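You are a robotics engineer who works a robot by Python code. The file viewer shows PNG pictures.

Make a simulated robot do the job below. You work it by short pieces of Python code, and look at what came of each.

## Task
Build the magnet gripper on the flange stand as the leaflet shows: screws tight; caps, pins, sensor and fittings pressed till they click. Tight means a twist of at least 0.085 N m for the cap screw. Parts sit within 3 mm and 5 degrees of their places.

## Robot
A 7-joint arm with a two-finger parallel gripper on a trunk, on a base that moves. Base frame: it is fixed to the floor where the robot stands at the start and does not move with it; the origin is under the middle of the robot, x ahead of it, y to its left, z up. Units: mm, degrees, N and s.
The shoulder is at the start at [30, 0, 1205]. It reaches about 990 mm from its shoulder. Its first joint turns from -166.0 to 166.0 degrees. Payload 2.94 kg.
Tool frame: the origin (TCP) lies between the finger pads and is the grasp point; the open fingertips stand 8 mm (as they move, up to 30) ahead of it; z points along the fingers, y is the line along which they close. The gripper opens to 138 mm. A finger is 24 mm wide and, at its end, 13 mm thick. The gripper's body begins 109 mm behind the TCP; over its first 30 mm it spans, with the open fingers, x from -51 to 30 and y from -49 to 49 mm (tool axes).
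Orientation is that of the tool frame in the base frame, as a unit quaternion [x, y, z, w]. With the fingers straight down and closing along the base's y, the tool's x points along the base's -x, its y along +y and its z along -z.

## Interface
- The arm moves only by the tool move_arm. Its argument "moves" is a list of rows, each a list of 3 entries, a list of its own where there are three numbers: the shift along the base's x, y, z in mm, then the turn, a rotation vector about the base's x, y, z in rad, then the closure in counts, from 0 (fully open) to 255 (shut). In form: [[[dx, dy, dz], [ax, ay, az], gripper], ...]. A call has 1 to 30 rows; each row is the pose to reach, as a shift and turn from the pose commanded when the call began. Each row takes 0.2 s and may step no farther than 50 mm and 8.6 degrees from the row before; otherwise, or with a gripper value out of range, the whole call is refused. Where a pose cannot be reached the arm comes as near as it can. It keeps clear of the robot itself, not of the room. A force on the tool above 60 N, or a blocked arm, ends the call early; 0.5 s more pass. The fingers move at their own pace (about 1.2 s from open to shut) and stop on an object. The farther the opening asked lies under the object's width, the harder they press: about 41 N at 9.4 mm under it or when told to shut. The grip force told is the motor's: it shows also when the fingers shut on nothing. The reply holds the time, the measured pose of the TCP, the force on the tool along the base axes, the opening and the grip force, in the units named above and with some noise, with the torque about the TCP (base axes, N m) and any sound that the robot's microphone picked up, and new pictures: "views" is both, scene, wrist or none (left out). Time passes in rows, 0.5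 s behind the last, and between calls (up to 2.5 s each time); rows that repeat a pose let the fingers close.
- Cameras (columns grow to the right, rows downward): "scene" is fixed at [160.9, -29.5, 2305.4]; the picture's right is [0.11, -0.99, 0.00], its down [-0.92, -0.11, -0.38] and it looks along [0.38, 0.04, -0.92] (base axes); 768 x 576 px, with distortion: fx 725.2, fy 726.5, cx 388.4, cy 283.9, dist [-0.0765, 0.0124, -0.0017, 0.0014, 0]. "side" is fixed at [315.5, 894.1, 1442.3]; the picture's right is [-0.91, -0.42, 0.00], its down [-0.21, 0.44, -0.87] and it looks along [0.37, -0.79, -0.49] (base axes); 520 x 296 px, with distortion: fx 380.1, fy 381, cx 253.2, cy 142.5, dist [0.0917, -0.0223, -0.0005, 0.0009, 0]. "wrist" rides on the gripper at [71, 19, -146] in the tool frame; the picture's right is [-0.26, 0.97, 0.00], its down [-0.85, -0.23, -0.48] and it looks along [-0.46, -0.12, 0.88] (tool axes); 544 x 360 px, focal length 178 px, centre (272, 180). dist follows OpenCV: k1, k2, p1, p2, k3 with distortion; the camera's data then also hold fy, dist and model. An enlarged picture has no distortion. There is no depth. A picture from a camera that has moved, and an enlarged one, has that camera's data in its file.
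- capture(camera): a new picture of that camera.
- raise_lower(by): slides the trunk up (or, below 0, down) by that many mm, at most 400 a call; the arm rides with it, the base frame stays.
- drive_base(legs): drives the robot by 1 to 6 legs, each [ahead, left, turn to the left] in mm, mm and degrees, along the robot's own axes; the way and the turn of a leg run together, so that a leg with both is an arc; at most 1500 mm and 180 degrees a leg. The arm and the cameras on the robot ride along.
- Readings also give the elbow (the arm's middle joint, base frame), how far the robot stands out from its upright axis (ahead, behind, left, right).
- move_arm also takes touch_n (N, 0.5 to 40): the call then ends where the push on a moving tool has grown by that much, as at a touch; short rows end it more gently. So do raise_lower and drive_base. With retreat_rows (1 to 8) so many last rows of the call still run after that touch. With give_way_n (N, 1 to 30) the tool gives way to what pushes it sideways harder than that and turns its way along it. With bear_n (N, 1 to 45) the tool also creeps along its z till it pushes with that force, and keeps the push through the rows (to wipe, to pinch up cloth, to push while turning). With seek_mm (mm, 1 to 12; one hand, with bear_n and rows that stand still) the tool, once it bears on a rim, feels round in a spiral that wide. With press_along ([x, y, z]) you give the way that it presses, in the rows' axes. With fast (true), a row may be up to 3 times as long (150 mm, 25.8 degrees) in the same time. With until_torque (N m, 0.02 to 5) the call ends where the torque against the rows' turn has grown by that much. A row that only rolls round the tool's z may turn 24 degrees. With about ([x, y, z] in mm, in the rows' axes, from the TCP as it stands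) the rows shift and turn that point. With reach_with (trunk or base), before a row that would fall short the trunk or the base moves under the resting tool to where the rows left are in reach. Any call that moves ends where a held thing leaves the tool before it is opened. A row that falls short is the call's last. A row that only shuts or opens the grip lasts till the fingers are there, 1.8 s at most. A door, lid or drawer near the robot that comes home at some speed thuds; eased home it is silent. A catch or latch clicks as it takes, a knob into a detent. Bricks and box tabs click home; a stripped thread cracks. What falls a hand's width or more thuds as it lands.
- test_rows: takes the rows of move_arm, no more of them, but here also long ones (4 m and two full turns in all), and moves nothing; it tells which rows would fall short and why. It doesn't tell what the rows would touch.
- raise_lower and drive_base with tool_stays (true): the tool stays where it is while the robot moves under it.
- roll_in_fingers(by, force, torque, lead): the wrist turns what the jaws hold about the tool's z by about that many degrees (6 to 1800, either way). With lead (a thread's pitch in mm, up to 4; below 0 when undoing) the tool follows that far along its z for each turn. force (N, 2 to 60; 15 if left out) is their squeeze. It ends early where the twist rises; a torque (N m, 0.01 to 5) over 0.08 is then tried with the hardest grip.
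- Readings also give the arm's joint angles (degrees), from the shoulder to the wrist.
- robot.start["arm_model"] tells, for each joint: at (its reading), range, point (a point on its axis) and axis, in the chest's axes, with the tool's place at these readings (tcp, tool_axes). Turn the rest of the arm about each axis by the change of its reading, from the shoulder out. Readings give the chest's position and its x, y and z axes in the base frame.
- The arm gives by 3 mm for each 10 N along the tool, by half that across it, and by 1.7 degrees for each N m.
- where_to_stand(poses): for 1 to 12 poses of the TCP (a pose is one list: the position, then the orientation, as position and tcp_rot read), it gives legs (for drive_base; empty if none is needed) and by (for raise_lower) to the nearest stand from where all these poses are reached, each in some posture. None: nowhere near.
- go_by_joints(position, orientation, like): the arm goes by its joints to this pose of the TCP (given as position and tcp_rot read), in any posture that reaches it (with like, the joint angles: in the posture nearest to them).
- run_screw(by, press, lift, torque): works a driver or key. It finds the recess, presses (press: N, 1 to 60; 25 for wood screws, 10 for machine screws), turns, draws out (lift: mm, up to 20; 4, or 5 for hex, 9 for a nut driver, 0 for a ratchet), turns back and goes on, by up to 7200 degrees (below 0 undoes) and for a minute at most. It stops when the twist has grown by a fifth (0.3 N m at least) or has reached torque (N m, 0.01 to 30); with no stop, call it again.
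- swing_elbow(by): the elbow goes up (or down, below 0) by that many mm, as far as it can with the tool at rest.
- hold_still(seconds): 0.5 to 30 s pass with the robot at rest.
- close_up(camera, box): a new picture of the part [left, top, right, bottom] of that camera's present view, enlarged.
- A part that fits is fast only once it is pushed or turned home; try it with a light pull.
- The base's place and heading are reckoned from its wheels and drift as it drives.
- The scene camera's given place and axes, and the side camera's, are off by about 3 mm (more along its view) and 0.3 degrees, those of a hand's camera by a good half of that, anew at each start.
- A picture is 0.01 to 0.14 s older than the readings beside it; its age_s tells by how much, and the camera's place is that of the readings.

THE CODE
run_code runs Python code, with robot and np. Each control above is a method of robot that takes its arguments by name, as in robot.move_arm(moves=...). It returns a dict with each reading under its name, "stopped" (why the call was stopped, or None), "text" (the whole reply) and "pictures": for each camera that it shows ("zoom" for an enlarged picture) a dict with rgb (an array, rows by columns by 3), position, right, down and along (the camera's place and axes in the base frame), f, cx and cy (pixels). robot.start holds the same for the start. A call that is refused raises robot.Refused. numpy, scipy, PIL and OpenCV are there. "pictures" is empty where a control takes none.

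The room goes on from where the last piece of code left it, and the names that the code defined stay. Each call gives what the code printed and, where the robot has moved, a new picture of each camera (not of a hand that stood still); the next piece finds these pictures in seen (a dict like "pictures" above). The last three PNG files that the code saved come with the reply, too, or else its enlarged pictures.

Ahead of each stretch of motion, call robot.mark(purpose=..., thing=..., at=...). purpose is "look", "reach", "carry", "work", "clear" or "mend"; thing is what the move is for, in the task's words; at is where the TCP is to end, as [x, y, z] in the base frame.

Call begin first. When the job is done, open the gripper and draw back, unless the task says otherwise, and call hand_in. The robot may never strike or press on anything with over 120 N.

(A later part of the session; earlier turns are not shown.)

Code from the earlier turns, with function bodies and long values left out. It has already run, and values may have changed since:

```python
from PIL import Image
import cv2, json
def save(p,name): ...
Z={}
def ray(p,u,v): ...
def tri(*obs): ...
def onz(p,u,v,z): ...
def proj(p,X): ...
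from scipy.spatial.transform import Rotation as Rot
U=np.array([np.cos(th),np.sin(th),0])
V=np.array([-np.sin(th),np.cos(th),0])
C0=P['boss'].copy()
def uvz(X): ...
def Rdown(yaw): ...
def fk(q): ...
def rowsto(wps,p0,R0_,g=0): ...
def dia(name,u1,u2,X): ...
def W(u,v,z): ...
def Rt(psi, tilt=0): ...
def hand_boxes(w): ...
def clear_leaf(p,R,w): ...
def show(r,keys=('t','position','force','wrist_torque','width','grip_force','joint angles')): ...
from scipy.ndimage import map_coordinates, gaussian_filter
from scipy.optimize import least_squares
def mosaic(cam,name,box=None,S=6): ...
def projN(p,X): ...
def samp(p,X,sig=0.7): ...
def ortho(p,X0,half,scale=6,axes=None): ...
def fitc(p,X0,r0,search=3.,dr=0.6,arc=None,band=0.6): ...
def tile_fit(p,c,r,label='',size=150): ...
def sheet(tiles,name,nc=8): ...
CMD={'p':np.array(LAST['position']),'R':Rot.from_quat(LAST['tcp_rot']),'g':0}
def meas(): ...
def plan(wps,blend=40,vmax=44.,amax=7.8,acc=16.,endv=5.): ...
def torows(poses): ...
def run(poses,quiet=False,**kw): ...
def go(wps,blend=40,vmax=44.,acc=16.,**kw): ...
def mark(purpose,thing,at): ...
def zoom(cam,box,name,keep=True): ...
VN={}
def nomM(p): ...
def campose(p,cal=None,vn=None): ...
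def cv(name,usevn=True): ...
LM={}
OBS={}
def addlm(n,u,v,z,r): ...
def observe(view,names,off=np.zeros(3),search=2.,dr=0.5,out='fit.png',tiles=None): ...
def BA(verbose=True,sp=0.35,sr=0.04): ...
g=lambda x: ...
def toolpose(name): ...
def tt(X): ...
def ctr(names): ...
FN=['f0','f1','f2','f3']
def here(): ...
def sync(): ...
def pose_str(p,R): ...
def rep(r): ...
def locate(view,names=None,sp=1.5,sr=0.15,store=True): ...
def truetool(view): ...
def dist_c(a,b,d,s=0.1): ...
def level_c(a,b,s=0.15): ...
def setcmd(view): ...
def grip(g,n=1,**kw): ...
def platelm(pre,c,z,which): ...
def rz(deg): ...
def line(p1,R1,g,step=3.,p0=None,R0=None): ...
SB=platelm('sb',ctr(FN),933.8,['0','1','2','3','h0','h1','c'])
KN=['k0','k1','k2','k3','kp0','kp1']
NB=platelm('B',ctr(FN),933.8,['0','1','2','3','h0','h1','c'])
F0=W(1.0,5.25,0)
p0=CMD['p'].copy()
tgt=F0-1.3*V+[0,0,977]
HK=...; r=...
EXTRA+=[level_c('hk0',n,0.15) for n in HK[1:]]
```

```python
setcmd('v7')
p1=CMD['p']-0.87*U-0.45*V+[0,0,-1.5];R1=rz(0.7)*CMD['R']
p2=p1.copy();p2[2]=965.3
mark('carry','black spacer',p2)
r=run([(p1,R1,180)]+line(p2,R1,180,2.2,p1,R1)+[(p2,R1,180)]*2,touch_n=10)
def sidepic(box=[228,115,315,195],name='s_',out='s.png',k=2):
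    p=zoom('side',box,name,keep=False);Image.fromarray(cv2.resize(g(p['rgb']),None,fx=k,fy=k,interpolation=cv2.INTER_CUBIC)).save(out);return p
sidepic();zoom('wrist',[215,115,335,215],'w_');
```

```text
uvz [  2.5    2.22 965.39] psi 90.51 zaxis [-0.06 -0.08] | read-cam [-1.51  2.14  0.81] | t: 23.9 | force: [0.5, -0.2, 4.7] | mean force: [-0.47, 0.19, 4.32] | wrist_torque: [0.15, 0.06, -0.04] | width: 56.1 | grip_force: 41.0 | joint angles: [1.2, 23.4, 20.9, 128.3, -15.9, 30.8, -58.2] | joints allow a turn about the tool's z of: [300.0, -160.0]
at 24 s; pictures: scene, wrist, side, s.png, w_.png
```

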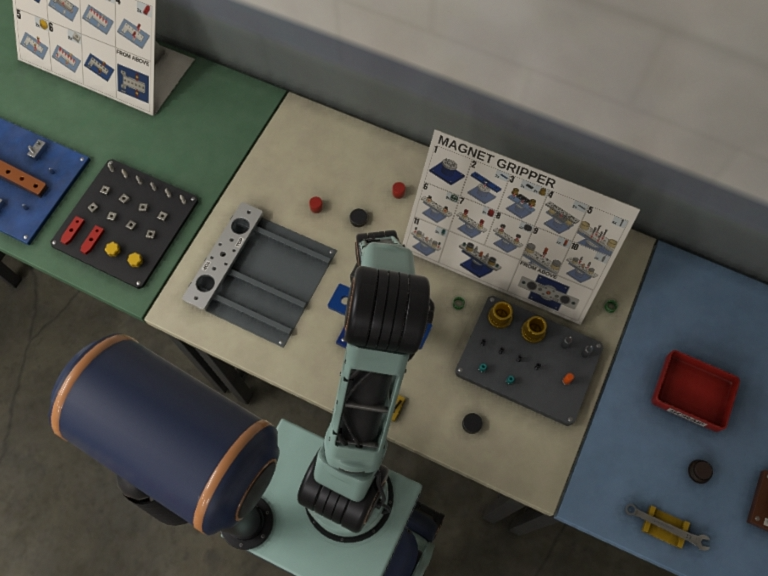

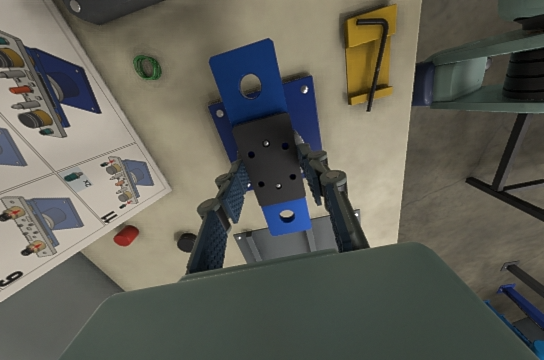

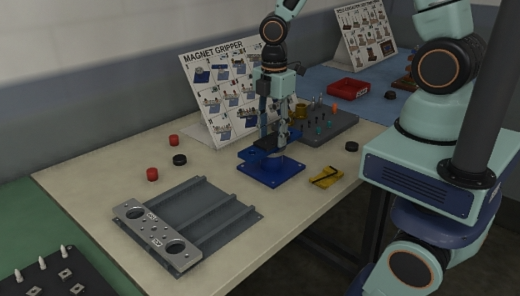

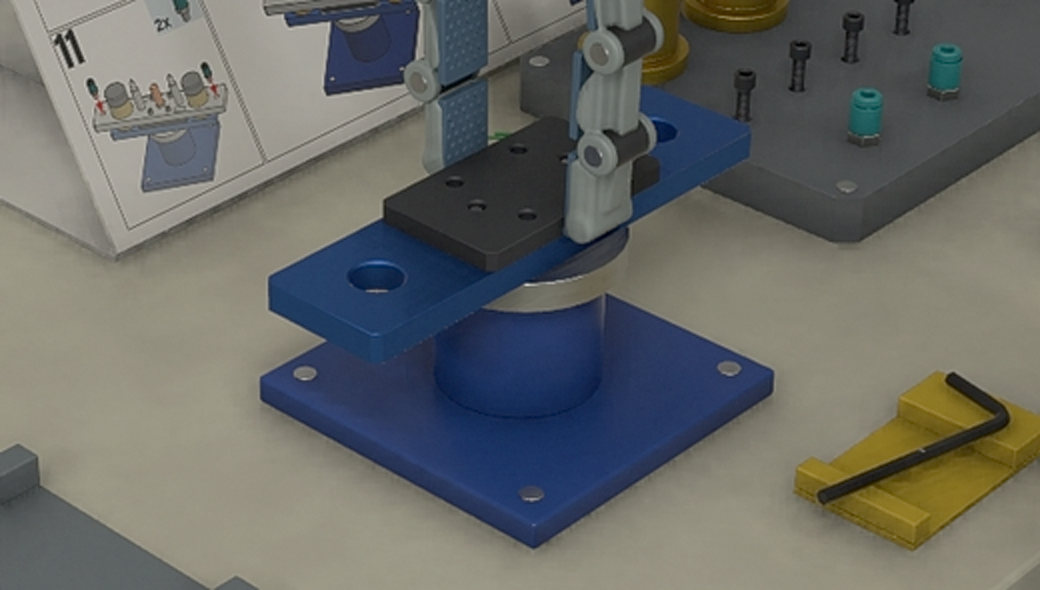

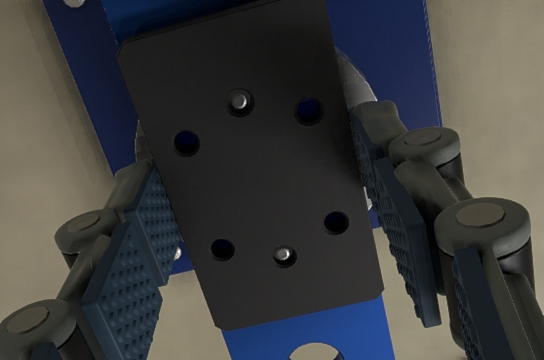

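```python
def model_pts(model,p,R,cam):
    """model items: ('c',z,r,vis[,x,y]) circle; ('s',z0,z1,r[,r1]) silhouettes; ('l',a,b) line. Part frame: x=u,y=v,z=up."""
    B=R.as_matrix()@np.stack([U,V,[0,0,1.]],1);cl=B.T@(cam-p);X=[];Tn=[]
    for it in model:
        if it[0]=='c':
            z,r,vis=it[1:4];o=np.array([it[4],it[5],z]) if len(it)>4 else np.array([0,0,z])
            n=int(np.clip(r*5,24,90));a=np.linspace(0,2*np.pi,n,endpoint=False);D=np.stack([np.cos(a),np.sin(a),0*a],1)
            h=(cl-o)*[1,1,0];s=D@h/np.linalg.norm(h)
            k={'all':s>-2,'near':s>0.15,'far':s<-0.15}[vis]
            X.append((o+r*D)[k]);Tn.append(np.stack([-np.sin(a),np.cos(a),0*a],1)[k])
        elif it[0]=='s':
            z0,z1,r=it[1:4];r1=it[4] if len(it)>4 else r
            dd=np.hypot(*cl[:2]);a0=np.arctan2(cl[1],cl[0]);da=np.arccos(min(r/dd,1));t=np.linspace(0,1,int(np.clip(abs(z1-z0)*1.5,5,30)))
            for a in(a0-da,a0+da):
                A=np.array([r*np.cos(a),r*np.sin(a),z0]);Bq=np.array([r1*np.cos(a),r1*np.sin(a),z1])
                X.append(A+t[:,None]*(Bq-A));Tn.append(np.tile((Bq-A)/np.linalg.norm(Bq-A),(len(t),1)))
        else:
            A,Bq=np.array(it[1],float),np.array(it[2],float);L=np.linalg.norm(Bq-A);t=np.linspace(0,1,int(np.clip(L/1.5,4,80)))
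            X.append(A+t[:,None]*(Bq-A));Tn.append(np.tile((Bq-A)/L,(len(t),1)))
    return np.concatenate(X),np.concatenate(Tn)
def samp2(p,uv): return np.stack([map_coordinates(p['_g0.7'][...,c],[uv[...,1],uv[...,0]],order=1,mode='nearest') for c in range(3)],-1)
BUV=np.stack([U,V,[0,0,1.]],1)
def fitm(views,model,p0,R0=None,sig=(3,3,2,0.01,0.01,0.01),search=0.,bands=(1.5,0.8,0.5,0.4),label='',tiles=None,half=None,size=260,mask=None):
    R0=R0 or Rot.identity();ps=[cv(v) for v in views];p0=np.array(p0,float);sig=np.array(sig,float);x=np.zeros(6)
    models=model if isinstance(model,dict) else {v:model for v in views}
    def pose(x): return p0+BUV@x[:3],Rot.from_rotvec(BUV@np.radians(x[3:]))*R0
    def world(x,Xl): p,R=pose(x);return p+Xl@(R.as_matrix()@BUV).T
    def prep(x,q,v):
        p,R=pose(x);Xl,Tl=model_pts(models[v],p,R,q['position']);Xw=world(x,Xl)
        if mask is not None: k=mask(v,Xw,q);Xl,Tl,Xw=Xl[k],Tl[k],Xw[k]
        uv=projN(q,Xw);t=projN(q,world(x,Xl+0.1*Tl))-uv
        t/=np.linalg.norm(t,axis=1)[:,None]+1e-9;return Xl,Xw,uv,np.stack([-t[:,1],t[:,0]],1),((Xw-q['position'])@q['along']).mean()/q['f']
    if search>0:
        gs=np.arange(-search,search+1e-6,max(0.3,search/12));G=np.array([(a,b,0) for a in gs for b in gs]);sc=np.zeros(len(G))
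        for q,v in zip(ps,views):
            Xl,Xw,uv,n,mp=prep(x,q,v);e=max(1.2,0.3/mp);uvs=projN(q,Xw[None]+(G@BUV.T)[:,None,:])
            s=np.sqrt(np.linalg.norm(samp2(q,uvs+e*n)-samp2(q,uvs-e*n),axis=-1)).mean(1);sc+=s/np.median(s)
        x[:3]=G[sc.argmax()]
    for band in bands:
        D=[]
        for q,v in zip(ps,views):
            Xl,Xw,uv,n,mp=prep(x,q,v);b=max(band/mp,1.6);ts=np.linspace(-b,b,31);c=uv[:,None]+ts[None,:,None]*n[:,None]
            s=np.linalg.norm(samp2(q,c+.8*n[:,None])-samp2(q,c-.8*n[:,None]),axis=-1)
            pk=(s[:,1:-1]>=s[:,2:])&(s[:,1:-1]>s[:,:-2]);sw=s[:,1:-1]*pk*np.exp(-.5*(ts[1:-1]/b/.8)**2)
            i=sw.argmax(1)+1;w=s[np.arange(len(i)),i]*(sw.max(1)>0);w=np.minimum(w/max(np.percentile(w,60),0.25),1)
            D.append((q,Xl,uv+ts[i][:,None]*n,n,w,mp))
        def res(x):
            o=[]
            for q,Xl,m,n,w,mp in D:
                sg=max(0.1,0.5*mp,band*0.25);e=((projN(q,world(x,Xl))-m)*n).sum(1)*mp/sg;e2=e*e+1e-12
                o.append(0.35*w*e*np.sqrt(np.log1p(e2)/e2))
            return np.r_[np.concatenate(o),x/sig]
        so=least_squares(res,x,method='lm');x=so.x
    p,R=pose(x);sd=np.sqrt(np.diag(np.linalg.pinv(so.jac.T@so.jac)))
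    if tiles is not None:
        for q,v in zip(ps,views):
            Xl,Xw,uv,n,mp=prep(x,q,v);c=(uv.max(0)+uv.min(0))/2;h=(uv.max(0)-uv.min(0)).max()*.62+4 if half is None else half/mp;s=size/2/h
            M=np.array([[s,0,size/2-s*c[0]],[0,s,size/2-s*c[1]]]);im=cv2.warpAffine(q['rgb'],M,(size,size),flags=cv2.INTER_CUBIC)
            im=(255*(im/max(np.percentile(im,99.5),60)).clip(0,1)**0.65).astype(np.uint8)
            for a in uv@M[:,:2].T+M[:,2]: cv2.circle(im,(int(16*a[0]),int(16*a[1])),9,(255,0,255),-1,cv2.LINE_AA,4)
            cv2.putText(im,label+' '+v,(2,12),cv2.FONT_HERSHEY_SIMPLEX,0.4,(255,255,0),1,cv2.LINE_AA);tiles.append(im)
    print(label,uvz(p),'rot',BUV.T@np.degrees(R.as_rotvec()),'sd',sd)
    return p,R
zoom('scene',[470,290,598,386],'ctray',keep=False);zoom('scene',[520,315,648,411],'ctray2',keep=False)
TP={}
for k,v in {'cup1':(('tray',261,91),('s_tray2',94,141)),'cup2':(('tray',387,146),('s_tray2',176,101))}.items():
    X,e=tri(*[(cv(o[0]),)+o[1:] for o in v]);TP[k]=X;print(k,uvz(X),e)
CUP=[('c',0,20,'all'),('c',0,15.5,'all'),('s',-33,-1,20),('c',-36,25,'near'),('c',-42,25,'near')]
T=[]
for k in['cup1','cup2']: TP[k],_=fitm(['ctray','s_tray2'],CUP[:3],TP[k],search=1.5,label=k);fitm(['ctray','s_tray2'],CUP,TP[k],sig=[.001]*6,bands=(.3,),label=k,tiles=T,size=340)
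sheet(T,'fit.png',4)
```

```text
cup1 [ 127.01 -214.97  911.08] [0.6, 0.6]
cup2 [ 126.99 -289.88  911.47] [0.3, 0.3]
cup1 [ 126.18 -214.86  911.05] rot [ 0. -0.  0.] sd [0.08 0.06 0.14 0.01 0.01 0.01]
cup1 [ 126.18 -214.86  911.05] rot [ 0. -0.  0.] sd [0. 0. 0. 0. 0. 0.]
cup2 [ 126.33 -289.91  910.84] rot [-0.  0. -0.] sd [0.08 0.07 0.12 0.01 0.01 0.01]
cup2 [ 126.33 -289.91  910.84] rot [-0. -0.  0.] sd [0. 0. 0. 0. 0. 0.]
at 24 s; pictures: fit.png
```

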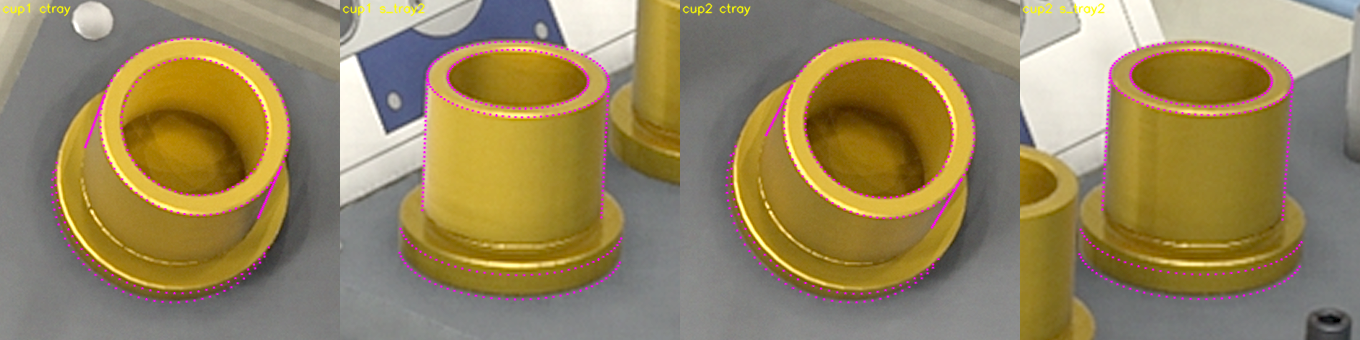

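```python
def cnt(w): return int(round(255*(1-w/138.1)))
def loc(view,names,box=[40,0,470,270],search=2.5,T=None,sp=0.8,sr=0.08,dr=.2):
    if view not in Z: mosaic('wrist',view,box)
    TT=[];observe(view,names,tiles=TT,search=search,dr=dr)
    for n in names:
        if (view,n) in OBS and OBS[(view,n)][3]>0.17: print('drop',n,round(OBS[(view,n)][3],2),end='; ');OBS.pop((view,n))
    if TT: sheet(TT,'loc.png',13)
    locate(view,sp=sp,sr=sr);p,R=truetool(view);print('true',pose_str(p,R),'| cmd',pose_str(CMD['p'],CMD['R']))
    return p,R
p0=CMD['p'].copy();R0_=CMD['R']
mark('clear','black spacer',p0+[0,0,30]);grip(128,quiet=True)
c1=TP['cup1']+[0,0,12]
mark('reach','cup',c1)
r=go([(p0+[0,0,35],R0_,128),(np.r_[c1[:2],995],Rt(90),cnt(57)),(c1,Rt(90),cnt(57))],blend=[20,40])
mosaic('wrist','v8',[40,0,470,270]);Image.fromarray(Z['v8']['rgb']).resize((1290,810)).save('m.png')
loc('v8',['tA','tD','rB','rC','Bh1'])
T=[];fitm(['v8'],CUP[:3],TP['cup1'],sig=(3,3,.3,.01,.01,.01),search=2,label='cup1',tiles=T);fitm(['v8'],CUP[:2],TP['cup2'],sig=(3,3,.3,.01,.01,.01),search=2,label='cup2',tiles=T);sheet(T,'fit.png')
```

```text
uvz [ 125.13 -215.8   923.49] psi 90.16 zaxis [-0.37  0.33] | read-cam [-1.01  2.11 -1.39] | t: 27.4 | force: [0.7, 0.3, -0.6] | wrist_torque: [0.02, 0.03, 0.0] | width: 56.5 | grip_force: 0.1 | joint angles: [25.2, 40.9, 15.5, 104.5, -16.3, 37.1, -89.8] | joints allow a turn about the tool's z of: [320.0, -120.0]
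drop rB 0.18; drop Bh1 0.2; v8 vn [-0.29 -0.06 -0.92  0.04  0.02 -0.03] med 0.08 []
true uvz [ 124.84 -215.87  922.6 ] psi 90.13 zaxis [-0.4   0.37] | cmd uvz [ 126.18 -214.86  923.05] psi 90.00 zaxis [0. 0.]
cup1 [ 126.23 -214.92  910.88] rot [-0.  0. -0.] sd [0.04 0.09 0.19 0.01 0.01 0.01]
cup2 [ 126.36 -290.    910.72] rot [-0.  0. -0.] sd [0.05 0.04 0.19 0.01 0.01 0.01]
at 27 s; pictures: scene, wrist, side, m.png, loc.png, fit.png
```

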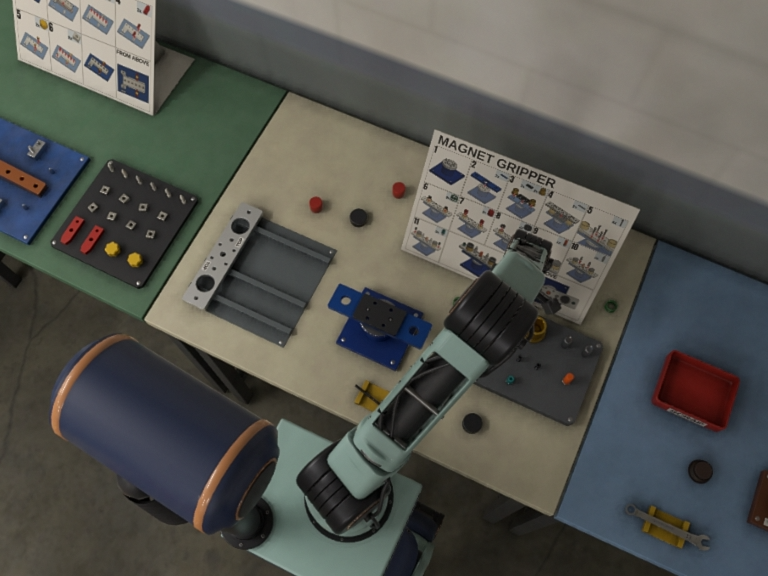

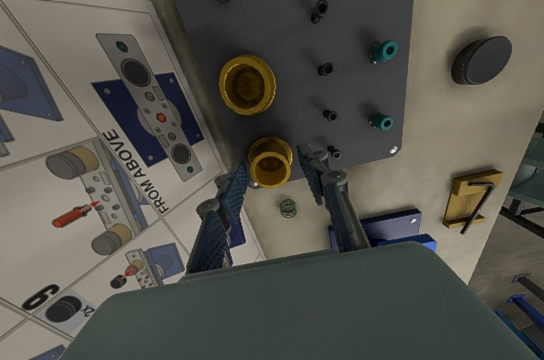

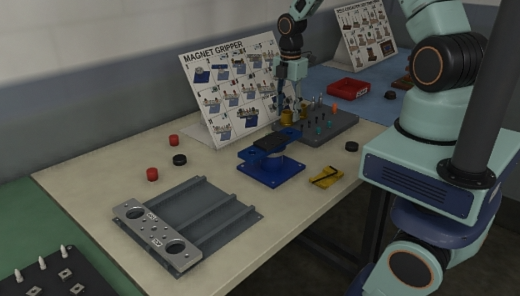

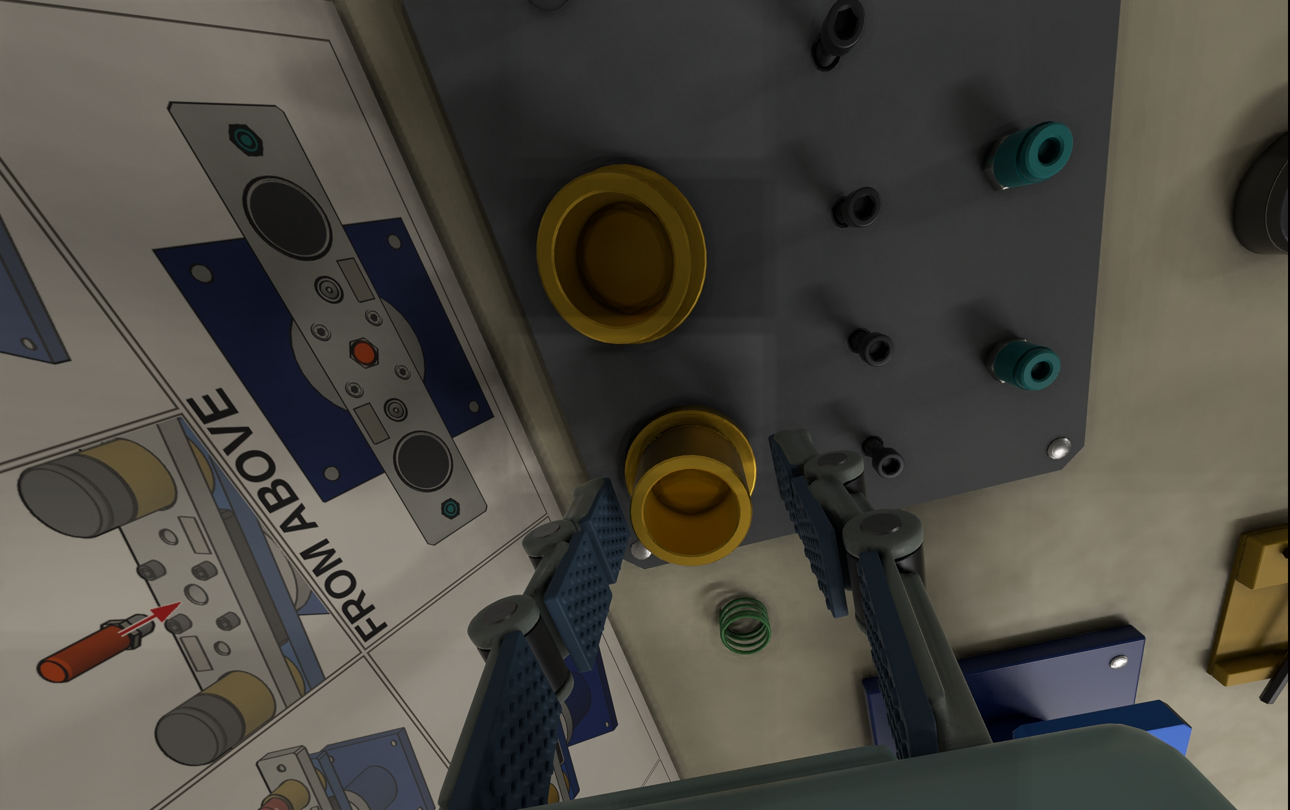

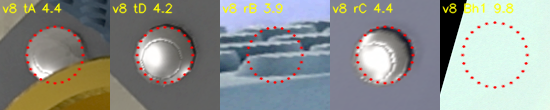

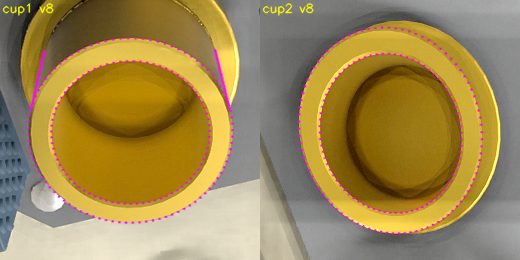

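```python
setcmd('v8')
c1=np.r_[TP['cup1'][:2],CMD['p'][2]]
r=run([(c1,Rt(90),cnt(50)),(c1,Rt(90),cnt(29))],quiet=True);r=grip(cnt(29))
h1=LM['Bh1'][0];tgt=np.r_[h1[:2],1005.]
mark('carry','cup',tgt)
if 36<r['width']<42:
    r=go([(np.r_[c1[:2],1025],Rt(90),CMD['g']),(np.r_[tgt[:2],1025],Rt(90),CMD['g']),(tgt,Rt(90),CMD['g'])],blend=[45,14])
    sidepic([245,115,332,175],'s9')
    loc('v9',['rB','rC','tA','tD','Bh0','rr1'],box=[60,0,420,260]);Image.fromarray(Z['v9']['rgb']).resize((1080,780)).save('m.png')
```

```text
uvz [ 127.04 -215.28  922.45] psi 90.19 zaxis [0.36 0.02] | read-cam [-0.77  1.8   0.15] | t: 28.6 | force: [1.0, 0.5, 0.3] | mean force: [-0.67, 0.07, 0.49] | wrist_torque: [-0.02, 0.01, -0.03] | width: 40.2 | grip_force: 39.5 | joint angles: [24.8, 40.6, 15.3, 105.0, -16.6, 36.1, -89.3] | joints allow a turn about the tool's z of: [320.0, -120.0]
uvz [   2.42  -72.09 1005.43] psi 90.14 zaxis [0.24 0.04] | read-cam [-1.7   2.41 -1.23] | t: 30.9 | force: [0.5, -0.3, -1.1] | wrist_torque: [0.0, -0.02, -0.02] | width: 40.2 | grip_force: 39.3 | joint angles: [15.9, 15.9, 23.9, 130.4, -10.9, 35.2, -73.5] | joints allow a turn about the tool's z of: [310.0, -150.0]
v9 vn [-0.08  1.41 -0.13  0.03 -0.04  0.  ] med 0.05 []
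true uvz [   1.96  -70.66 1005.37] psi 90.14 zaxis [0.26 0.09] | cmd uvz [   1.28  -70.95 1005.  ] psi 90.00 zaxis [0. 0.]
at 31 s; pictures: scene, wrist, side, s.png, loc.png, m.png
```

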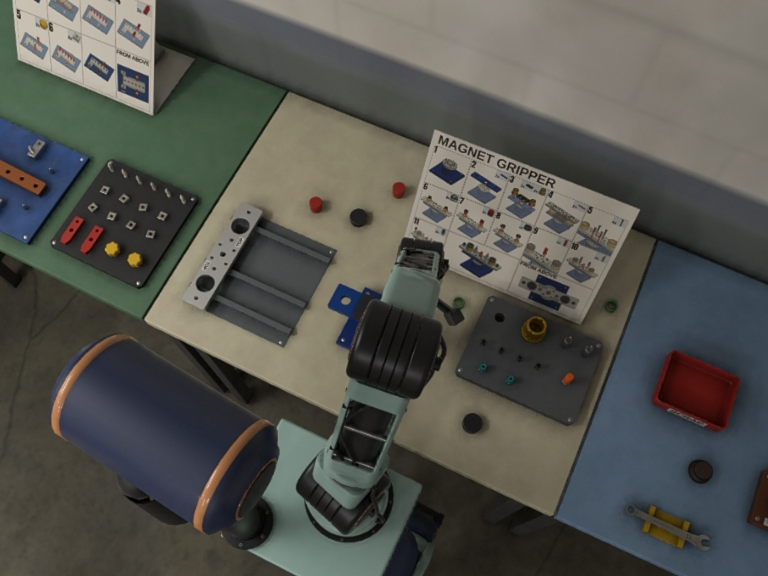

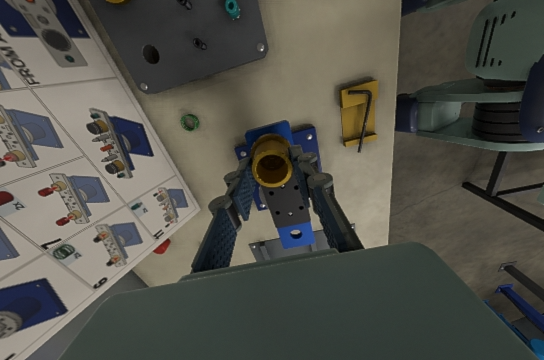

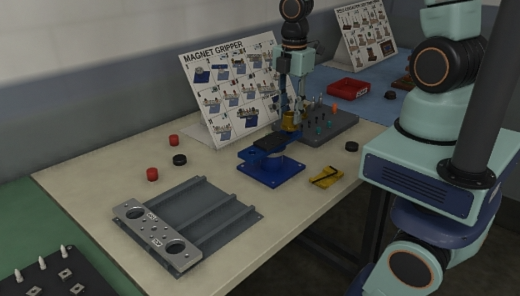

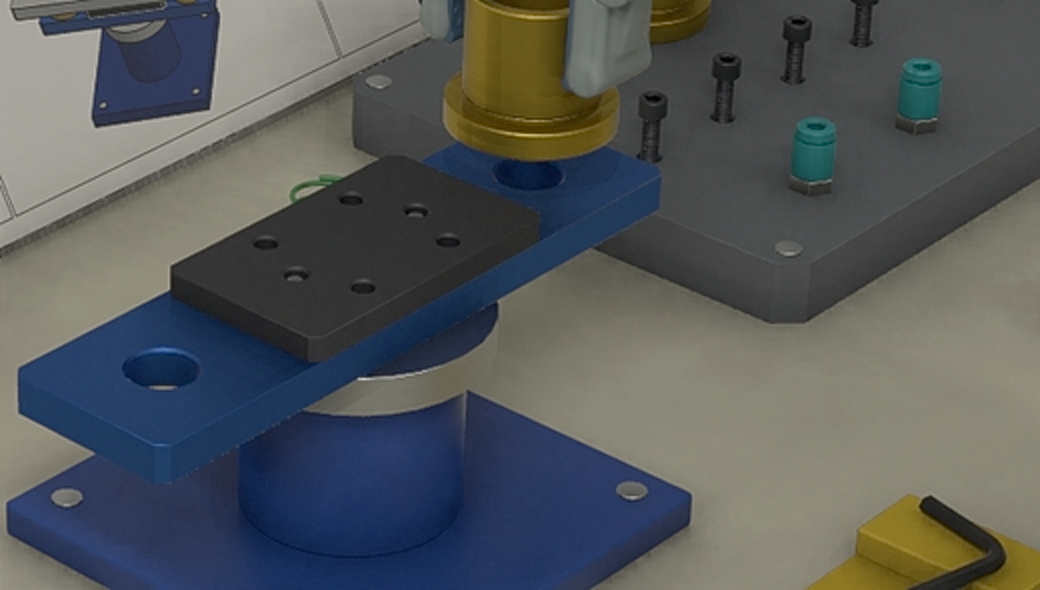

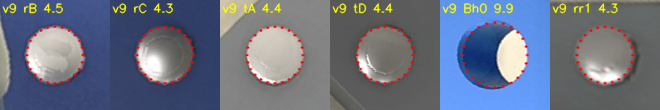

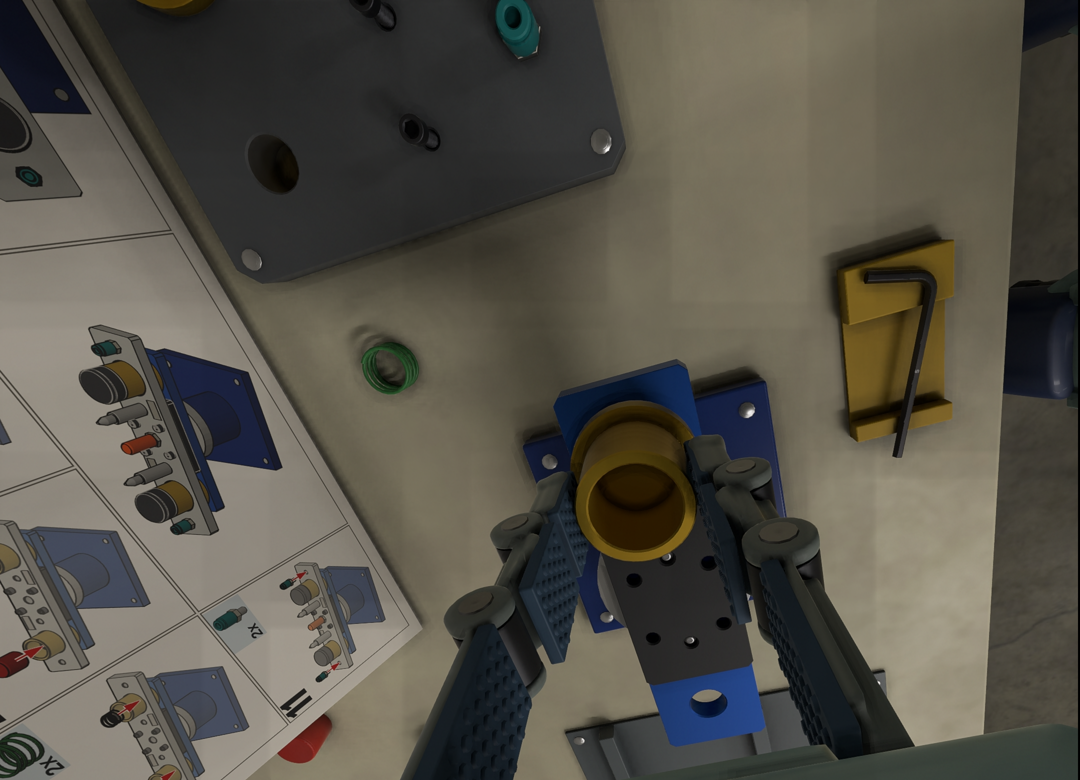

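```python
sidepic([250,100,337,160],'s9b')
CUP=[('c',0,20,'all'),('c',0,15.5,'all'),('s',-32,-1,20),('c',-34,25,'near'),('c',-40.6,25,'near'),('s',-40,-35,25)]
T=[];p,R=truetool('v9')
pc,Rc=fitm(['v9','s9b'],{'v9':CUP[:4],'s9b':CUP},p+[0,0,-11.6],sig=(2,2,1,1,1,.01),search=2,label='cup',tiles=T,size=400);sheet(T,'fit.png')
print('spigot',uvz(pc+Rc.apply([0,0,-48])),'hole',uvz(h1))
```

```text
cup [  1.63 -70.67 992.91] rot [ 0.02  0.09 -0.  ] sd [0.05 0.06 0.09 0.2  0.19 0.01]
spigot [  1.55 -70.66 944.91] hole [  1.28 -70.95 933.84]
at 31 s; pictures: s.png, fit.png
```

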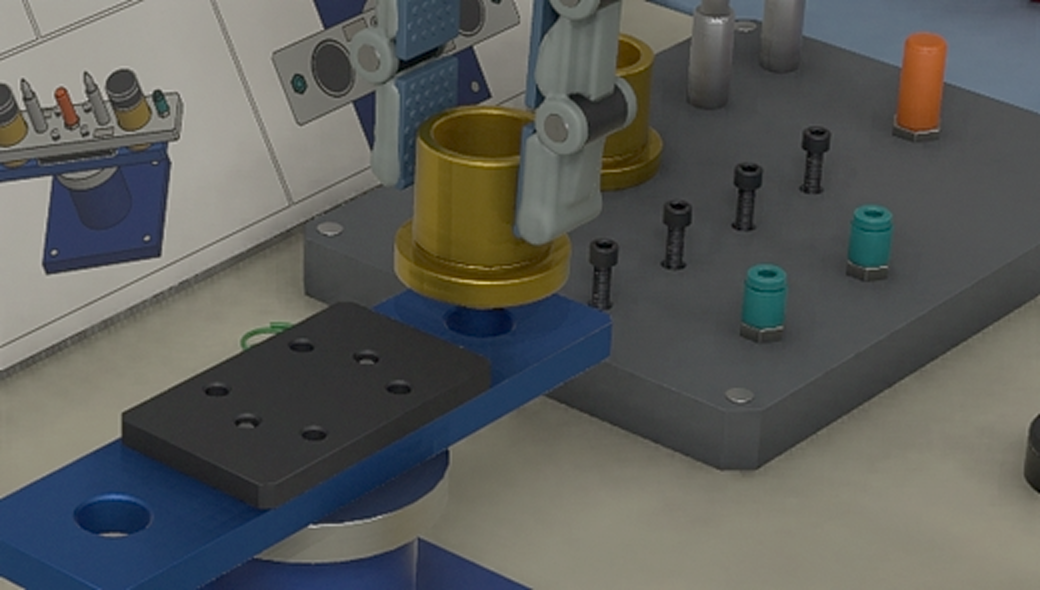

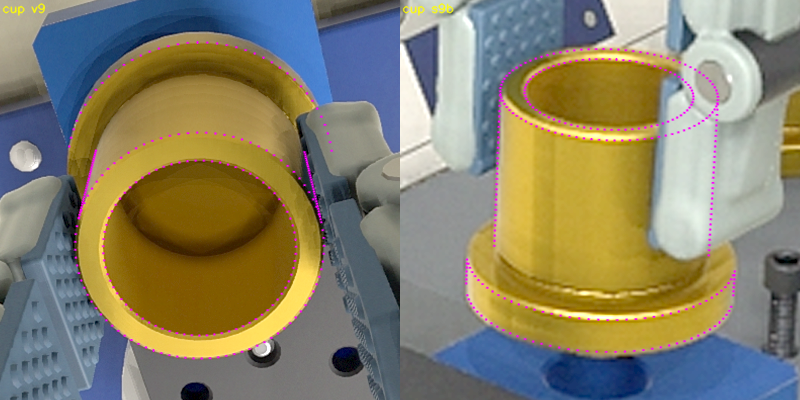

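```python
setcmd('v9');G=CMD['g']
p2=CMD['p']-0.27*U-0.3*V+[0,0,-18.3]
mark('carry','cup',p2)
p1=np.r_[p2[:2],CMD['p'][2]-3]
r=run([(p1,CMD['R'],G)]+line(p2,CMD['R'],G,2.6,p1)+[(p2,CMD['R'],G)]*2,touch_n=10)
sidepic([250,105,337,165],'s_')
T=[];fitm(['s_'],CUP,pc+[0,0,-17],sig=(.2,.2,3,.01,.01,.01),label='cup',tiles=T,size=300);sheet(T,'fit.png')
```

```text
uvz [  1.19 -72.41 987.69] psi 90.20 zaxis [0.35 0.06] | read-cam [-0.27  1.86  0.21] | t: 32.9 | force: [0.2, -0.2, 1.7] | mean force: [-0.35, -0.22, 2.52] | wrist_torque: [0.01, 0.0, 0.0] | width: 40.2 | grip_force: 39.7 | joint angles: [14.7, 18.3, 22.7, 131.1, -13.1, 32.2, -71.6] | joints allow a turn about the tool's z of: [310.0, -150.0]
cup [  1.31 -70.92 975.95] rot [-0.  0.  0.] sd [0.17 0.18 0.16 0.01 0.01 0.01]
at 33 s; pictures: scene, wrist, side, s.png, fit.png
```

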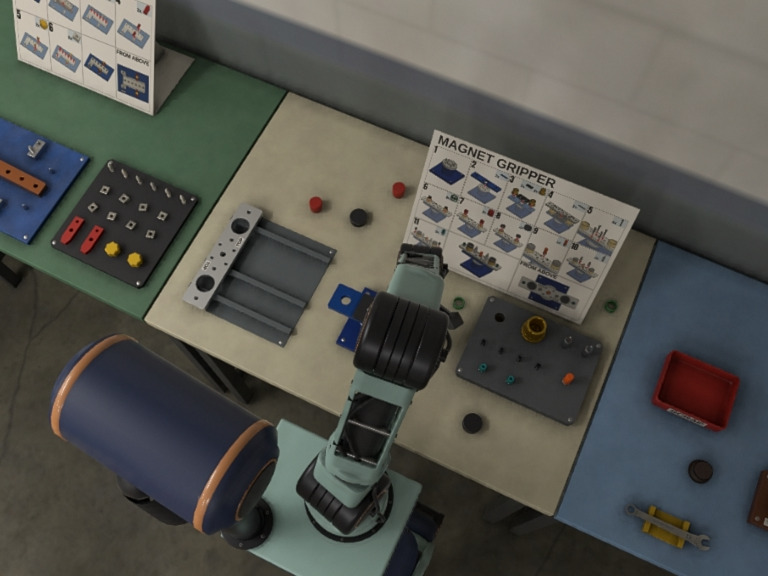

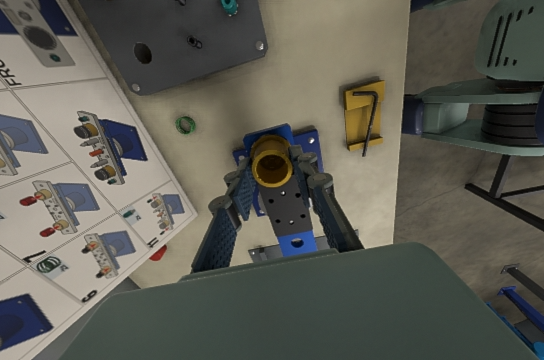

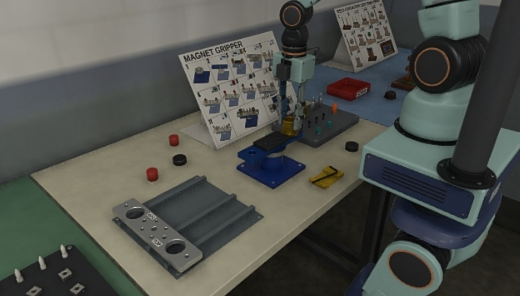

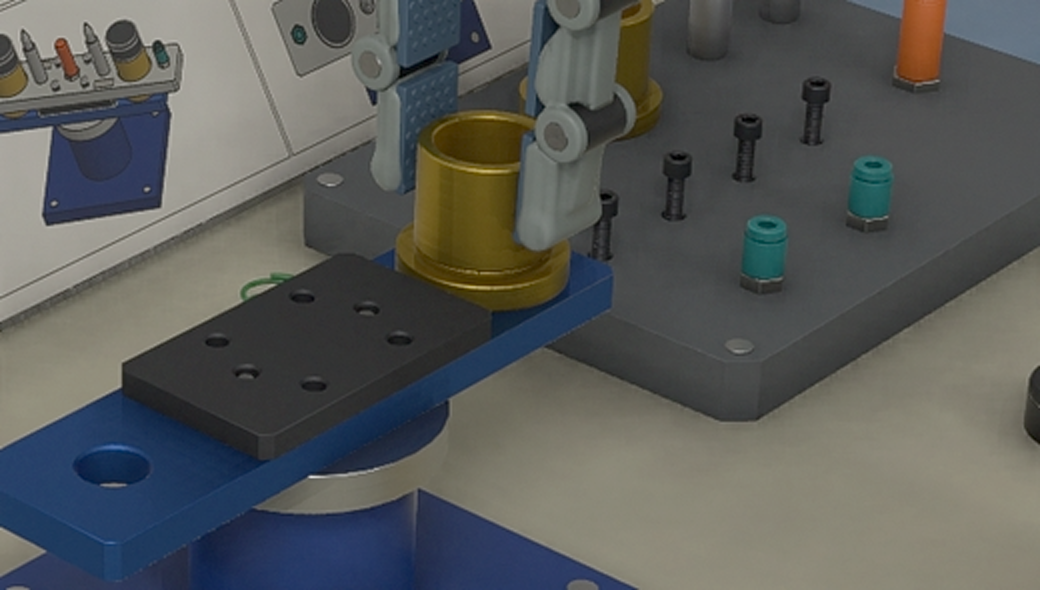

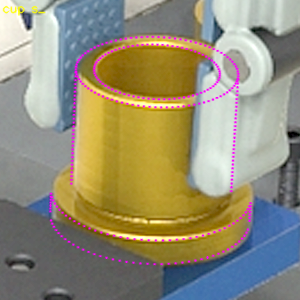

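```python
p0=CMD['p'].copy();R0_=CMD['R']
mark('clear','cup',p0+[0,0,35]);grip(cnt(55),quiet=True)
c2=TP['cup2']+[0,0,12]
mark('reach','cup',c2)
r=go([(p0+[0,0,45],R0_,cnt(55)),(np.r_[c2[:2],1000],Rt(90),cnt(55)),(c2,Rt(90),cnt(55))],blend=[18,45])
loc('v10',['tA','tD','tC','rC'],box=[100,0,500,260])
T=[];pc,_=fitm(['v10'],CUP[:3],TP['cup2'],sig=(3,3,.3,.01,.01,.01),search=2,label='cup2',tiles=T);sheet(T,'fit.png')
Image.fromarray(Z['v10']['rgb']).resize((1200,780)).save('m.png')
```

```text
uvz [ 125.85 -288.6   921.93] psi 89.93 zaxis [ 0.1  -0.25] | read-cam [-0.27 -0.12  1.37] | t: 36.4 | force: [0.8, 0.0, 0.2] | wrist_torque: [-0.02, -0.01, 0.01] | width: 54.9 | grip_force: 0.1 | joint angles: [32.0, 42.8, 14.4, 100.1, -15.8, 38.9, -98.3] | joints allow a turn about the tool's z of: [330.0, -110.0]
drop rC 0.18; v10 vn [-0.6  -0.96  1.29  0.02  0.05 -0.01] med 0.07 []
true uvz [ 125.46 -289.7   923.2 ] psi 89.92 zaxis [ 0.05 -0.25] | cmd uvz [ 126.33 -289.91  922.84] psi 90.00 zaxis [0. 0.]
cup2 [ 126.37 -289.64  910.65] rot [-0.  0.  0.] sd [0.04 0.09 0.19 0.01 0.01 0.01]
at 36 s; pictures: scene, wrist, side, loc.png, fit.png, m.png
```

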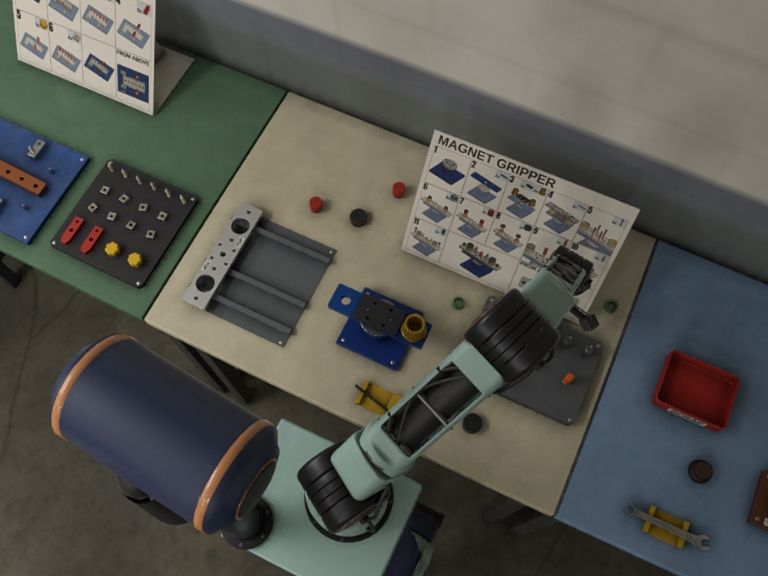

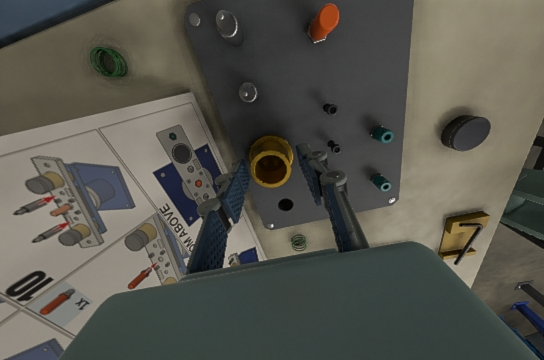

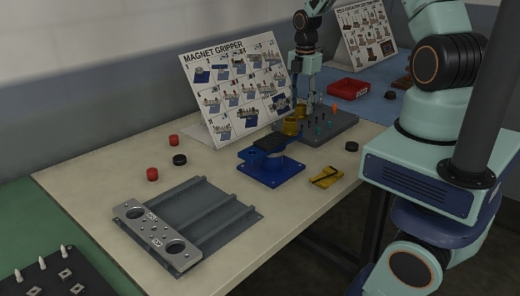

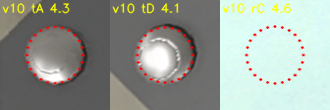

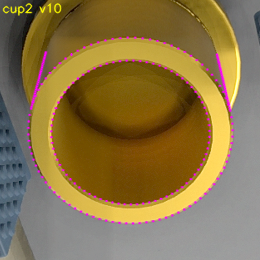

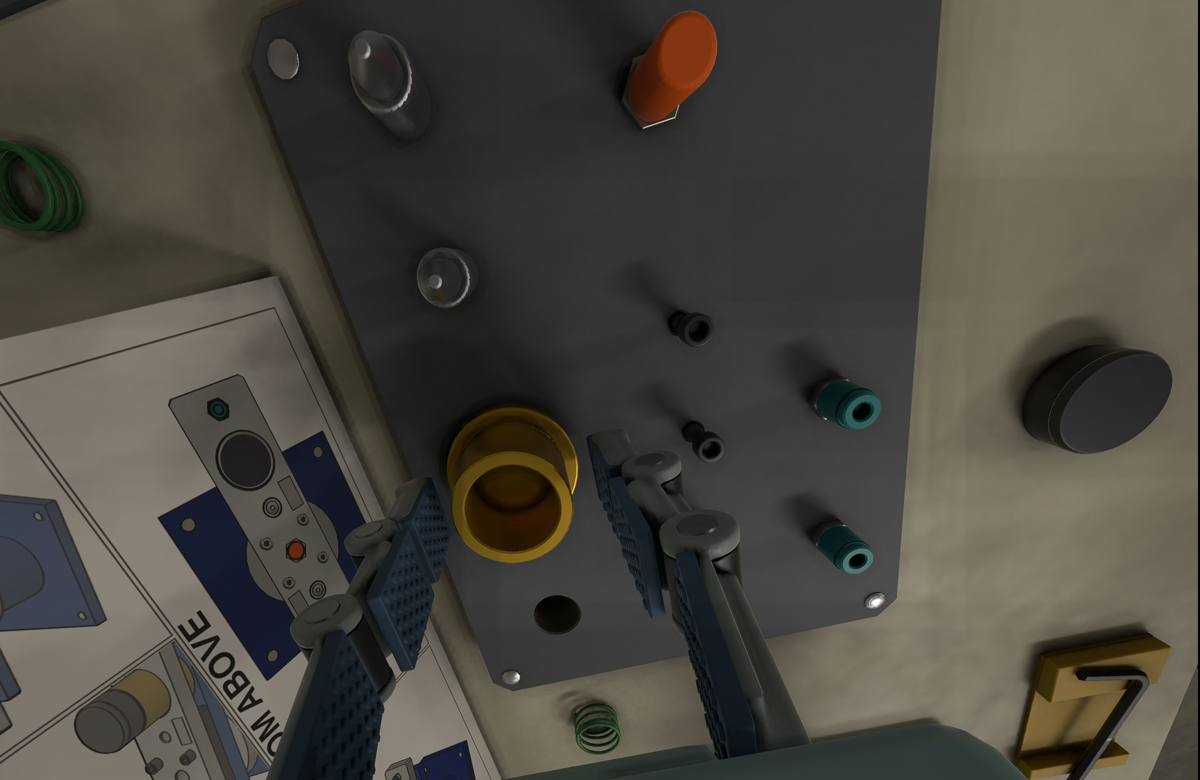

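```python
mosaic('wrist','v10b',[60,20,150,100]);VN['v10b']=VN['v10']
setcmd('v10')
c2=np.r_[pc[:2],CMD['p'][2]]
r=run([(c2,Rt(90),cnt(48)),(c2,Rt(90),cnt(29))],quiet=True);r=grip(cnt(29))
h0=LM['Bh0'][0];tgt=np.r_[h0[:2],1005.]
mark('carry','cup',tgt)
if 36<r['width']<42:
    G=CMD['g']
    r=go([(np.r_[c2[:2],1050],Rt(90),G),(np.r_[tgt[:2],1056],Rt(90),G),(tgt,Rt(90),G)],blend=[70,35])
    sidepic([215,120,302,180],'s11')
    loc('v11',['rB','rC','rA','rD','rr0','rr1','t0','t1','t2','t3','tA','tD'],box=[100,0,420,260]);Image.fromarray(Z['v11']['rgb']).resize((960,780)).save('m.png')
    T=[];p,R=truetool('v11')
    pc,Rc=fitm(['v11','s11'],{'v11':CUP[:4],'s11':CUP},p+[0,0,-12.5],sig=(2,2,1,1,1,.01),search=2,label='cup',tiles=T,size=300);sheet(T,'fit.png')
    print('spigot',uvz(pc+Rc.apply([0,0,-48])),'hole',uvz(h0))
```

```text
uvz [ 127.18 -289.58  923.85] psi 89.92 zaxis [ 0.22 -0.19] | read-cam [-0.02  0.24 -1.65] | t: 37.4 | force: [0.4, -0.9, -0.3] | mean force: [-0.52, -0.13, 0.72] | wrist_torque: [-0.02, 0.02, 0.0] | width: 39.9 | grip_force: 40.7 | joint angles: [31.9, 42.9, 14.4, 99.9, -15.8, 38.9, -98.3] | joints allow a turn about the tool's z of: [330.0, -110.0]
uvz [   2.1    81.2  1005.51] psi 89.79 zaxis [ 0.17 -0.21] | read-cam [-2.7   1.96 -1.11] | t: 41.0 | force: [-0.3, 0.2, -1.0] | wrist_torque: [0.0, -0.03, 0.04] | width: 39.9 | grip_force: 40.3 | joint angles: [-4.5, 22.4, 27.3, 121.5, -16.3, 39.4, -46.6] | joints allow a turn about the tool's z of: [290.0, -170.0]
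v11 vn [-0.08  0.69 -1.33 -0.07  0.04  0.  ] med 0.21 [('rr0', 0.7), ('rr1', 4.1), ('t2', 1.5)]
true uvz [   1.76   81.62 1004.08] psi 89.80 zaxis [ 0.15 -0.29] | cmd uvz [   1.06   80.97 1005.  ] psi 90.00 zaxis [0. 0.]
cup [  1.29  82.03 991.9 ] rot [-0.24  0.27  0.  ] sd [0.05 0.05 0.09 0.21 0.2  0.01]
spigot [  1.06  81.83 943.9 ] hole [  1.06  80.97 933.85]
at 41 s; pictures: scene, wrist, side, loc.png, m.png, fit.png
```

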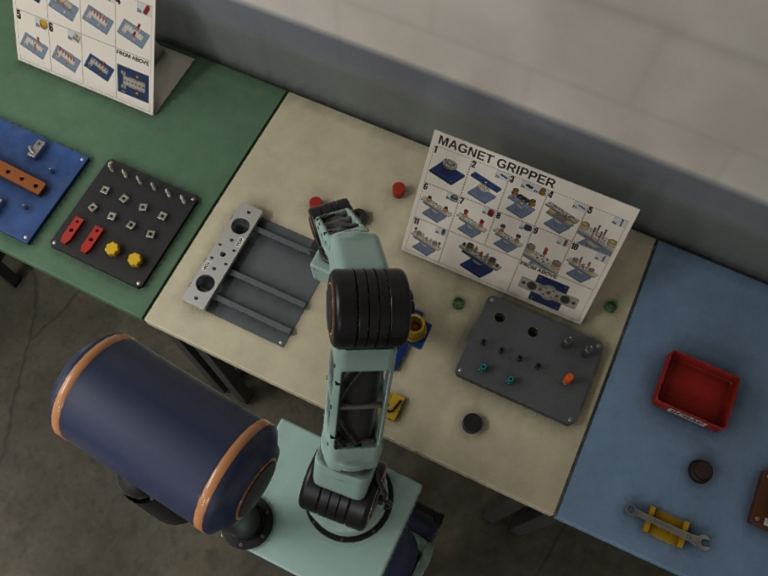

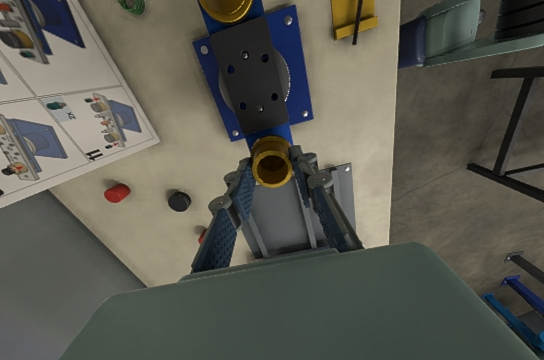

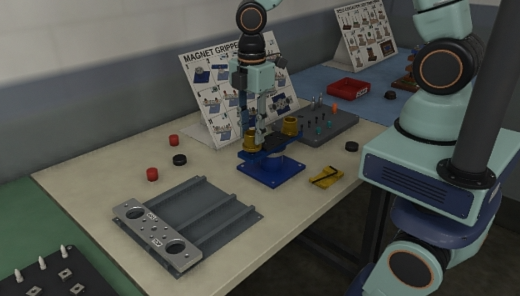

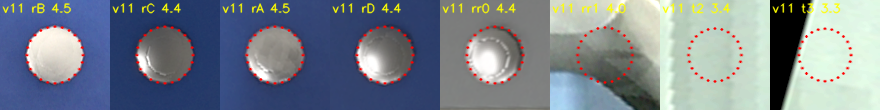

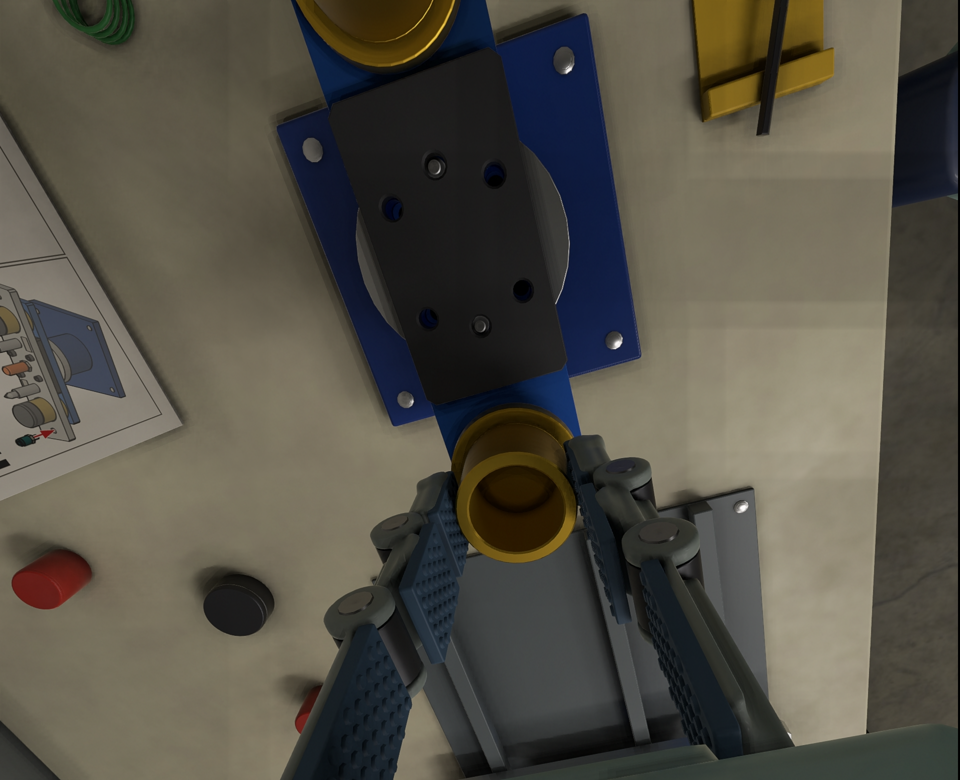

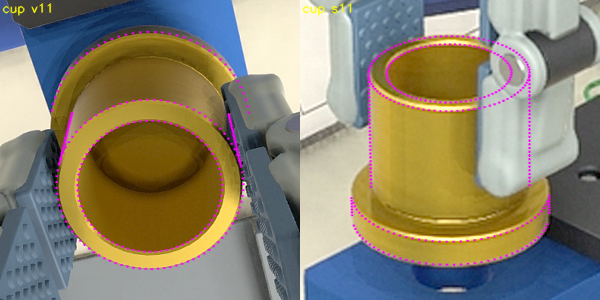

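```python
for n in ['rr1','t2','t3']: OBS.pop(('v11',n),None)
locate('v11',sp=.8,sr=.08)
SK=platelm('K',F0,941.8,['0','1','2','3'])
for n in SK: LM[n][1]=3.3
T=[];observe('v11',SK,tiles=T,search=1.5,dr=.1);observe('v9',SK,tiles=T,search=1.5,dr=.1);observe('s9',SK,tiles=T,search=1.5,dr=.1);sheet(T,'loc.png',12)
pc,Rc=fitm(['v11','s11'],{'v11':CUP[:4],'s11':CUP},pc,sig=(2,2,1,.3,.3,.01),label='cup')
d=h0-(pc+Rc.apply([0,0,-48]));d[2]=975.95-pc[2]-1.3;print(uvz(d+C0)-[0,0,C0[2]])
setcmd('v11');G=CMD['g'];p2=CMD['p']+d
mark('carry','cup',p2)
p1=np.r_[p2[:2],CMD['p'][2]-2.5]
r=run([(p1,CMD['R'],G)]+line(p2,CMD['R'],G,2.6,p1)+[(p2,CMD['R'],G)]*2,touch_n=10)
sidepic([215,120,302,180],'s_')
T=[];fitm(['s_'],CUP,np.r_[h0[:2],976],sig=(.2,.2,3,.01,.01,.01),label='cup',tiles=T,size=300)
```

```text
v11 vn [-0.31  0.5  -1.21 -0.03  0.01  0.08] med 0.06 [('rr0', 0.7)]
cup [  1.11  82.01 991.94] rot [ 0.02  0.07 -0.  ] sd [0.05 0.05 0.09 0.15 0.16 0.01]
[  0.01  -1.06 -17.29]
uvz [  1.19  80.01 988.89] psi 89.93 zaxis [ 0.09 -0.12] | read-cam [0.64 0.69 0.11] | t: 43.0 | force: [0.4, 0.2, 0.3] | mean force: [-0.12, 0.5, 1.27] | wrist_torque: [-0.01, -0.07, 0.01] | width: 39.9 | grip_force: 40.1 | joint angles: [-5.5, 24.4, 26.1, 122.1, -18.0, 37.0, -45.4] | joints allow a turn about the tool's z of: [290.0, -170.0]
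cup [  1.19  81.11 976.05] rot [ 0. -0. -0.] sd [0.16 0.16 0.15 0.01 0.01 0.01]
at 43 s; pictures: scene, wrist, side, loc.png, s.png
```

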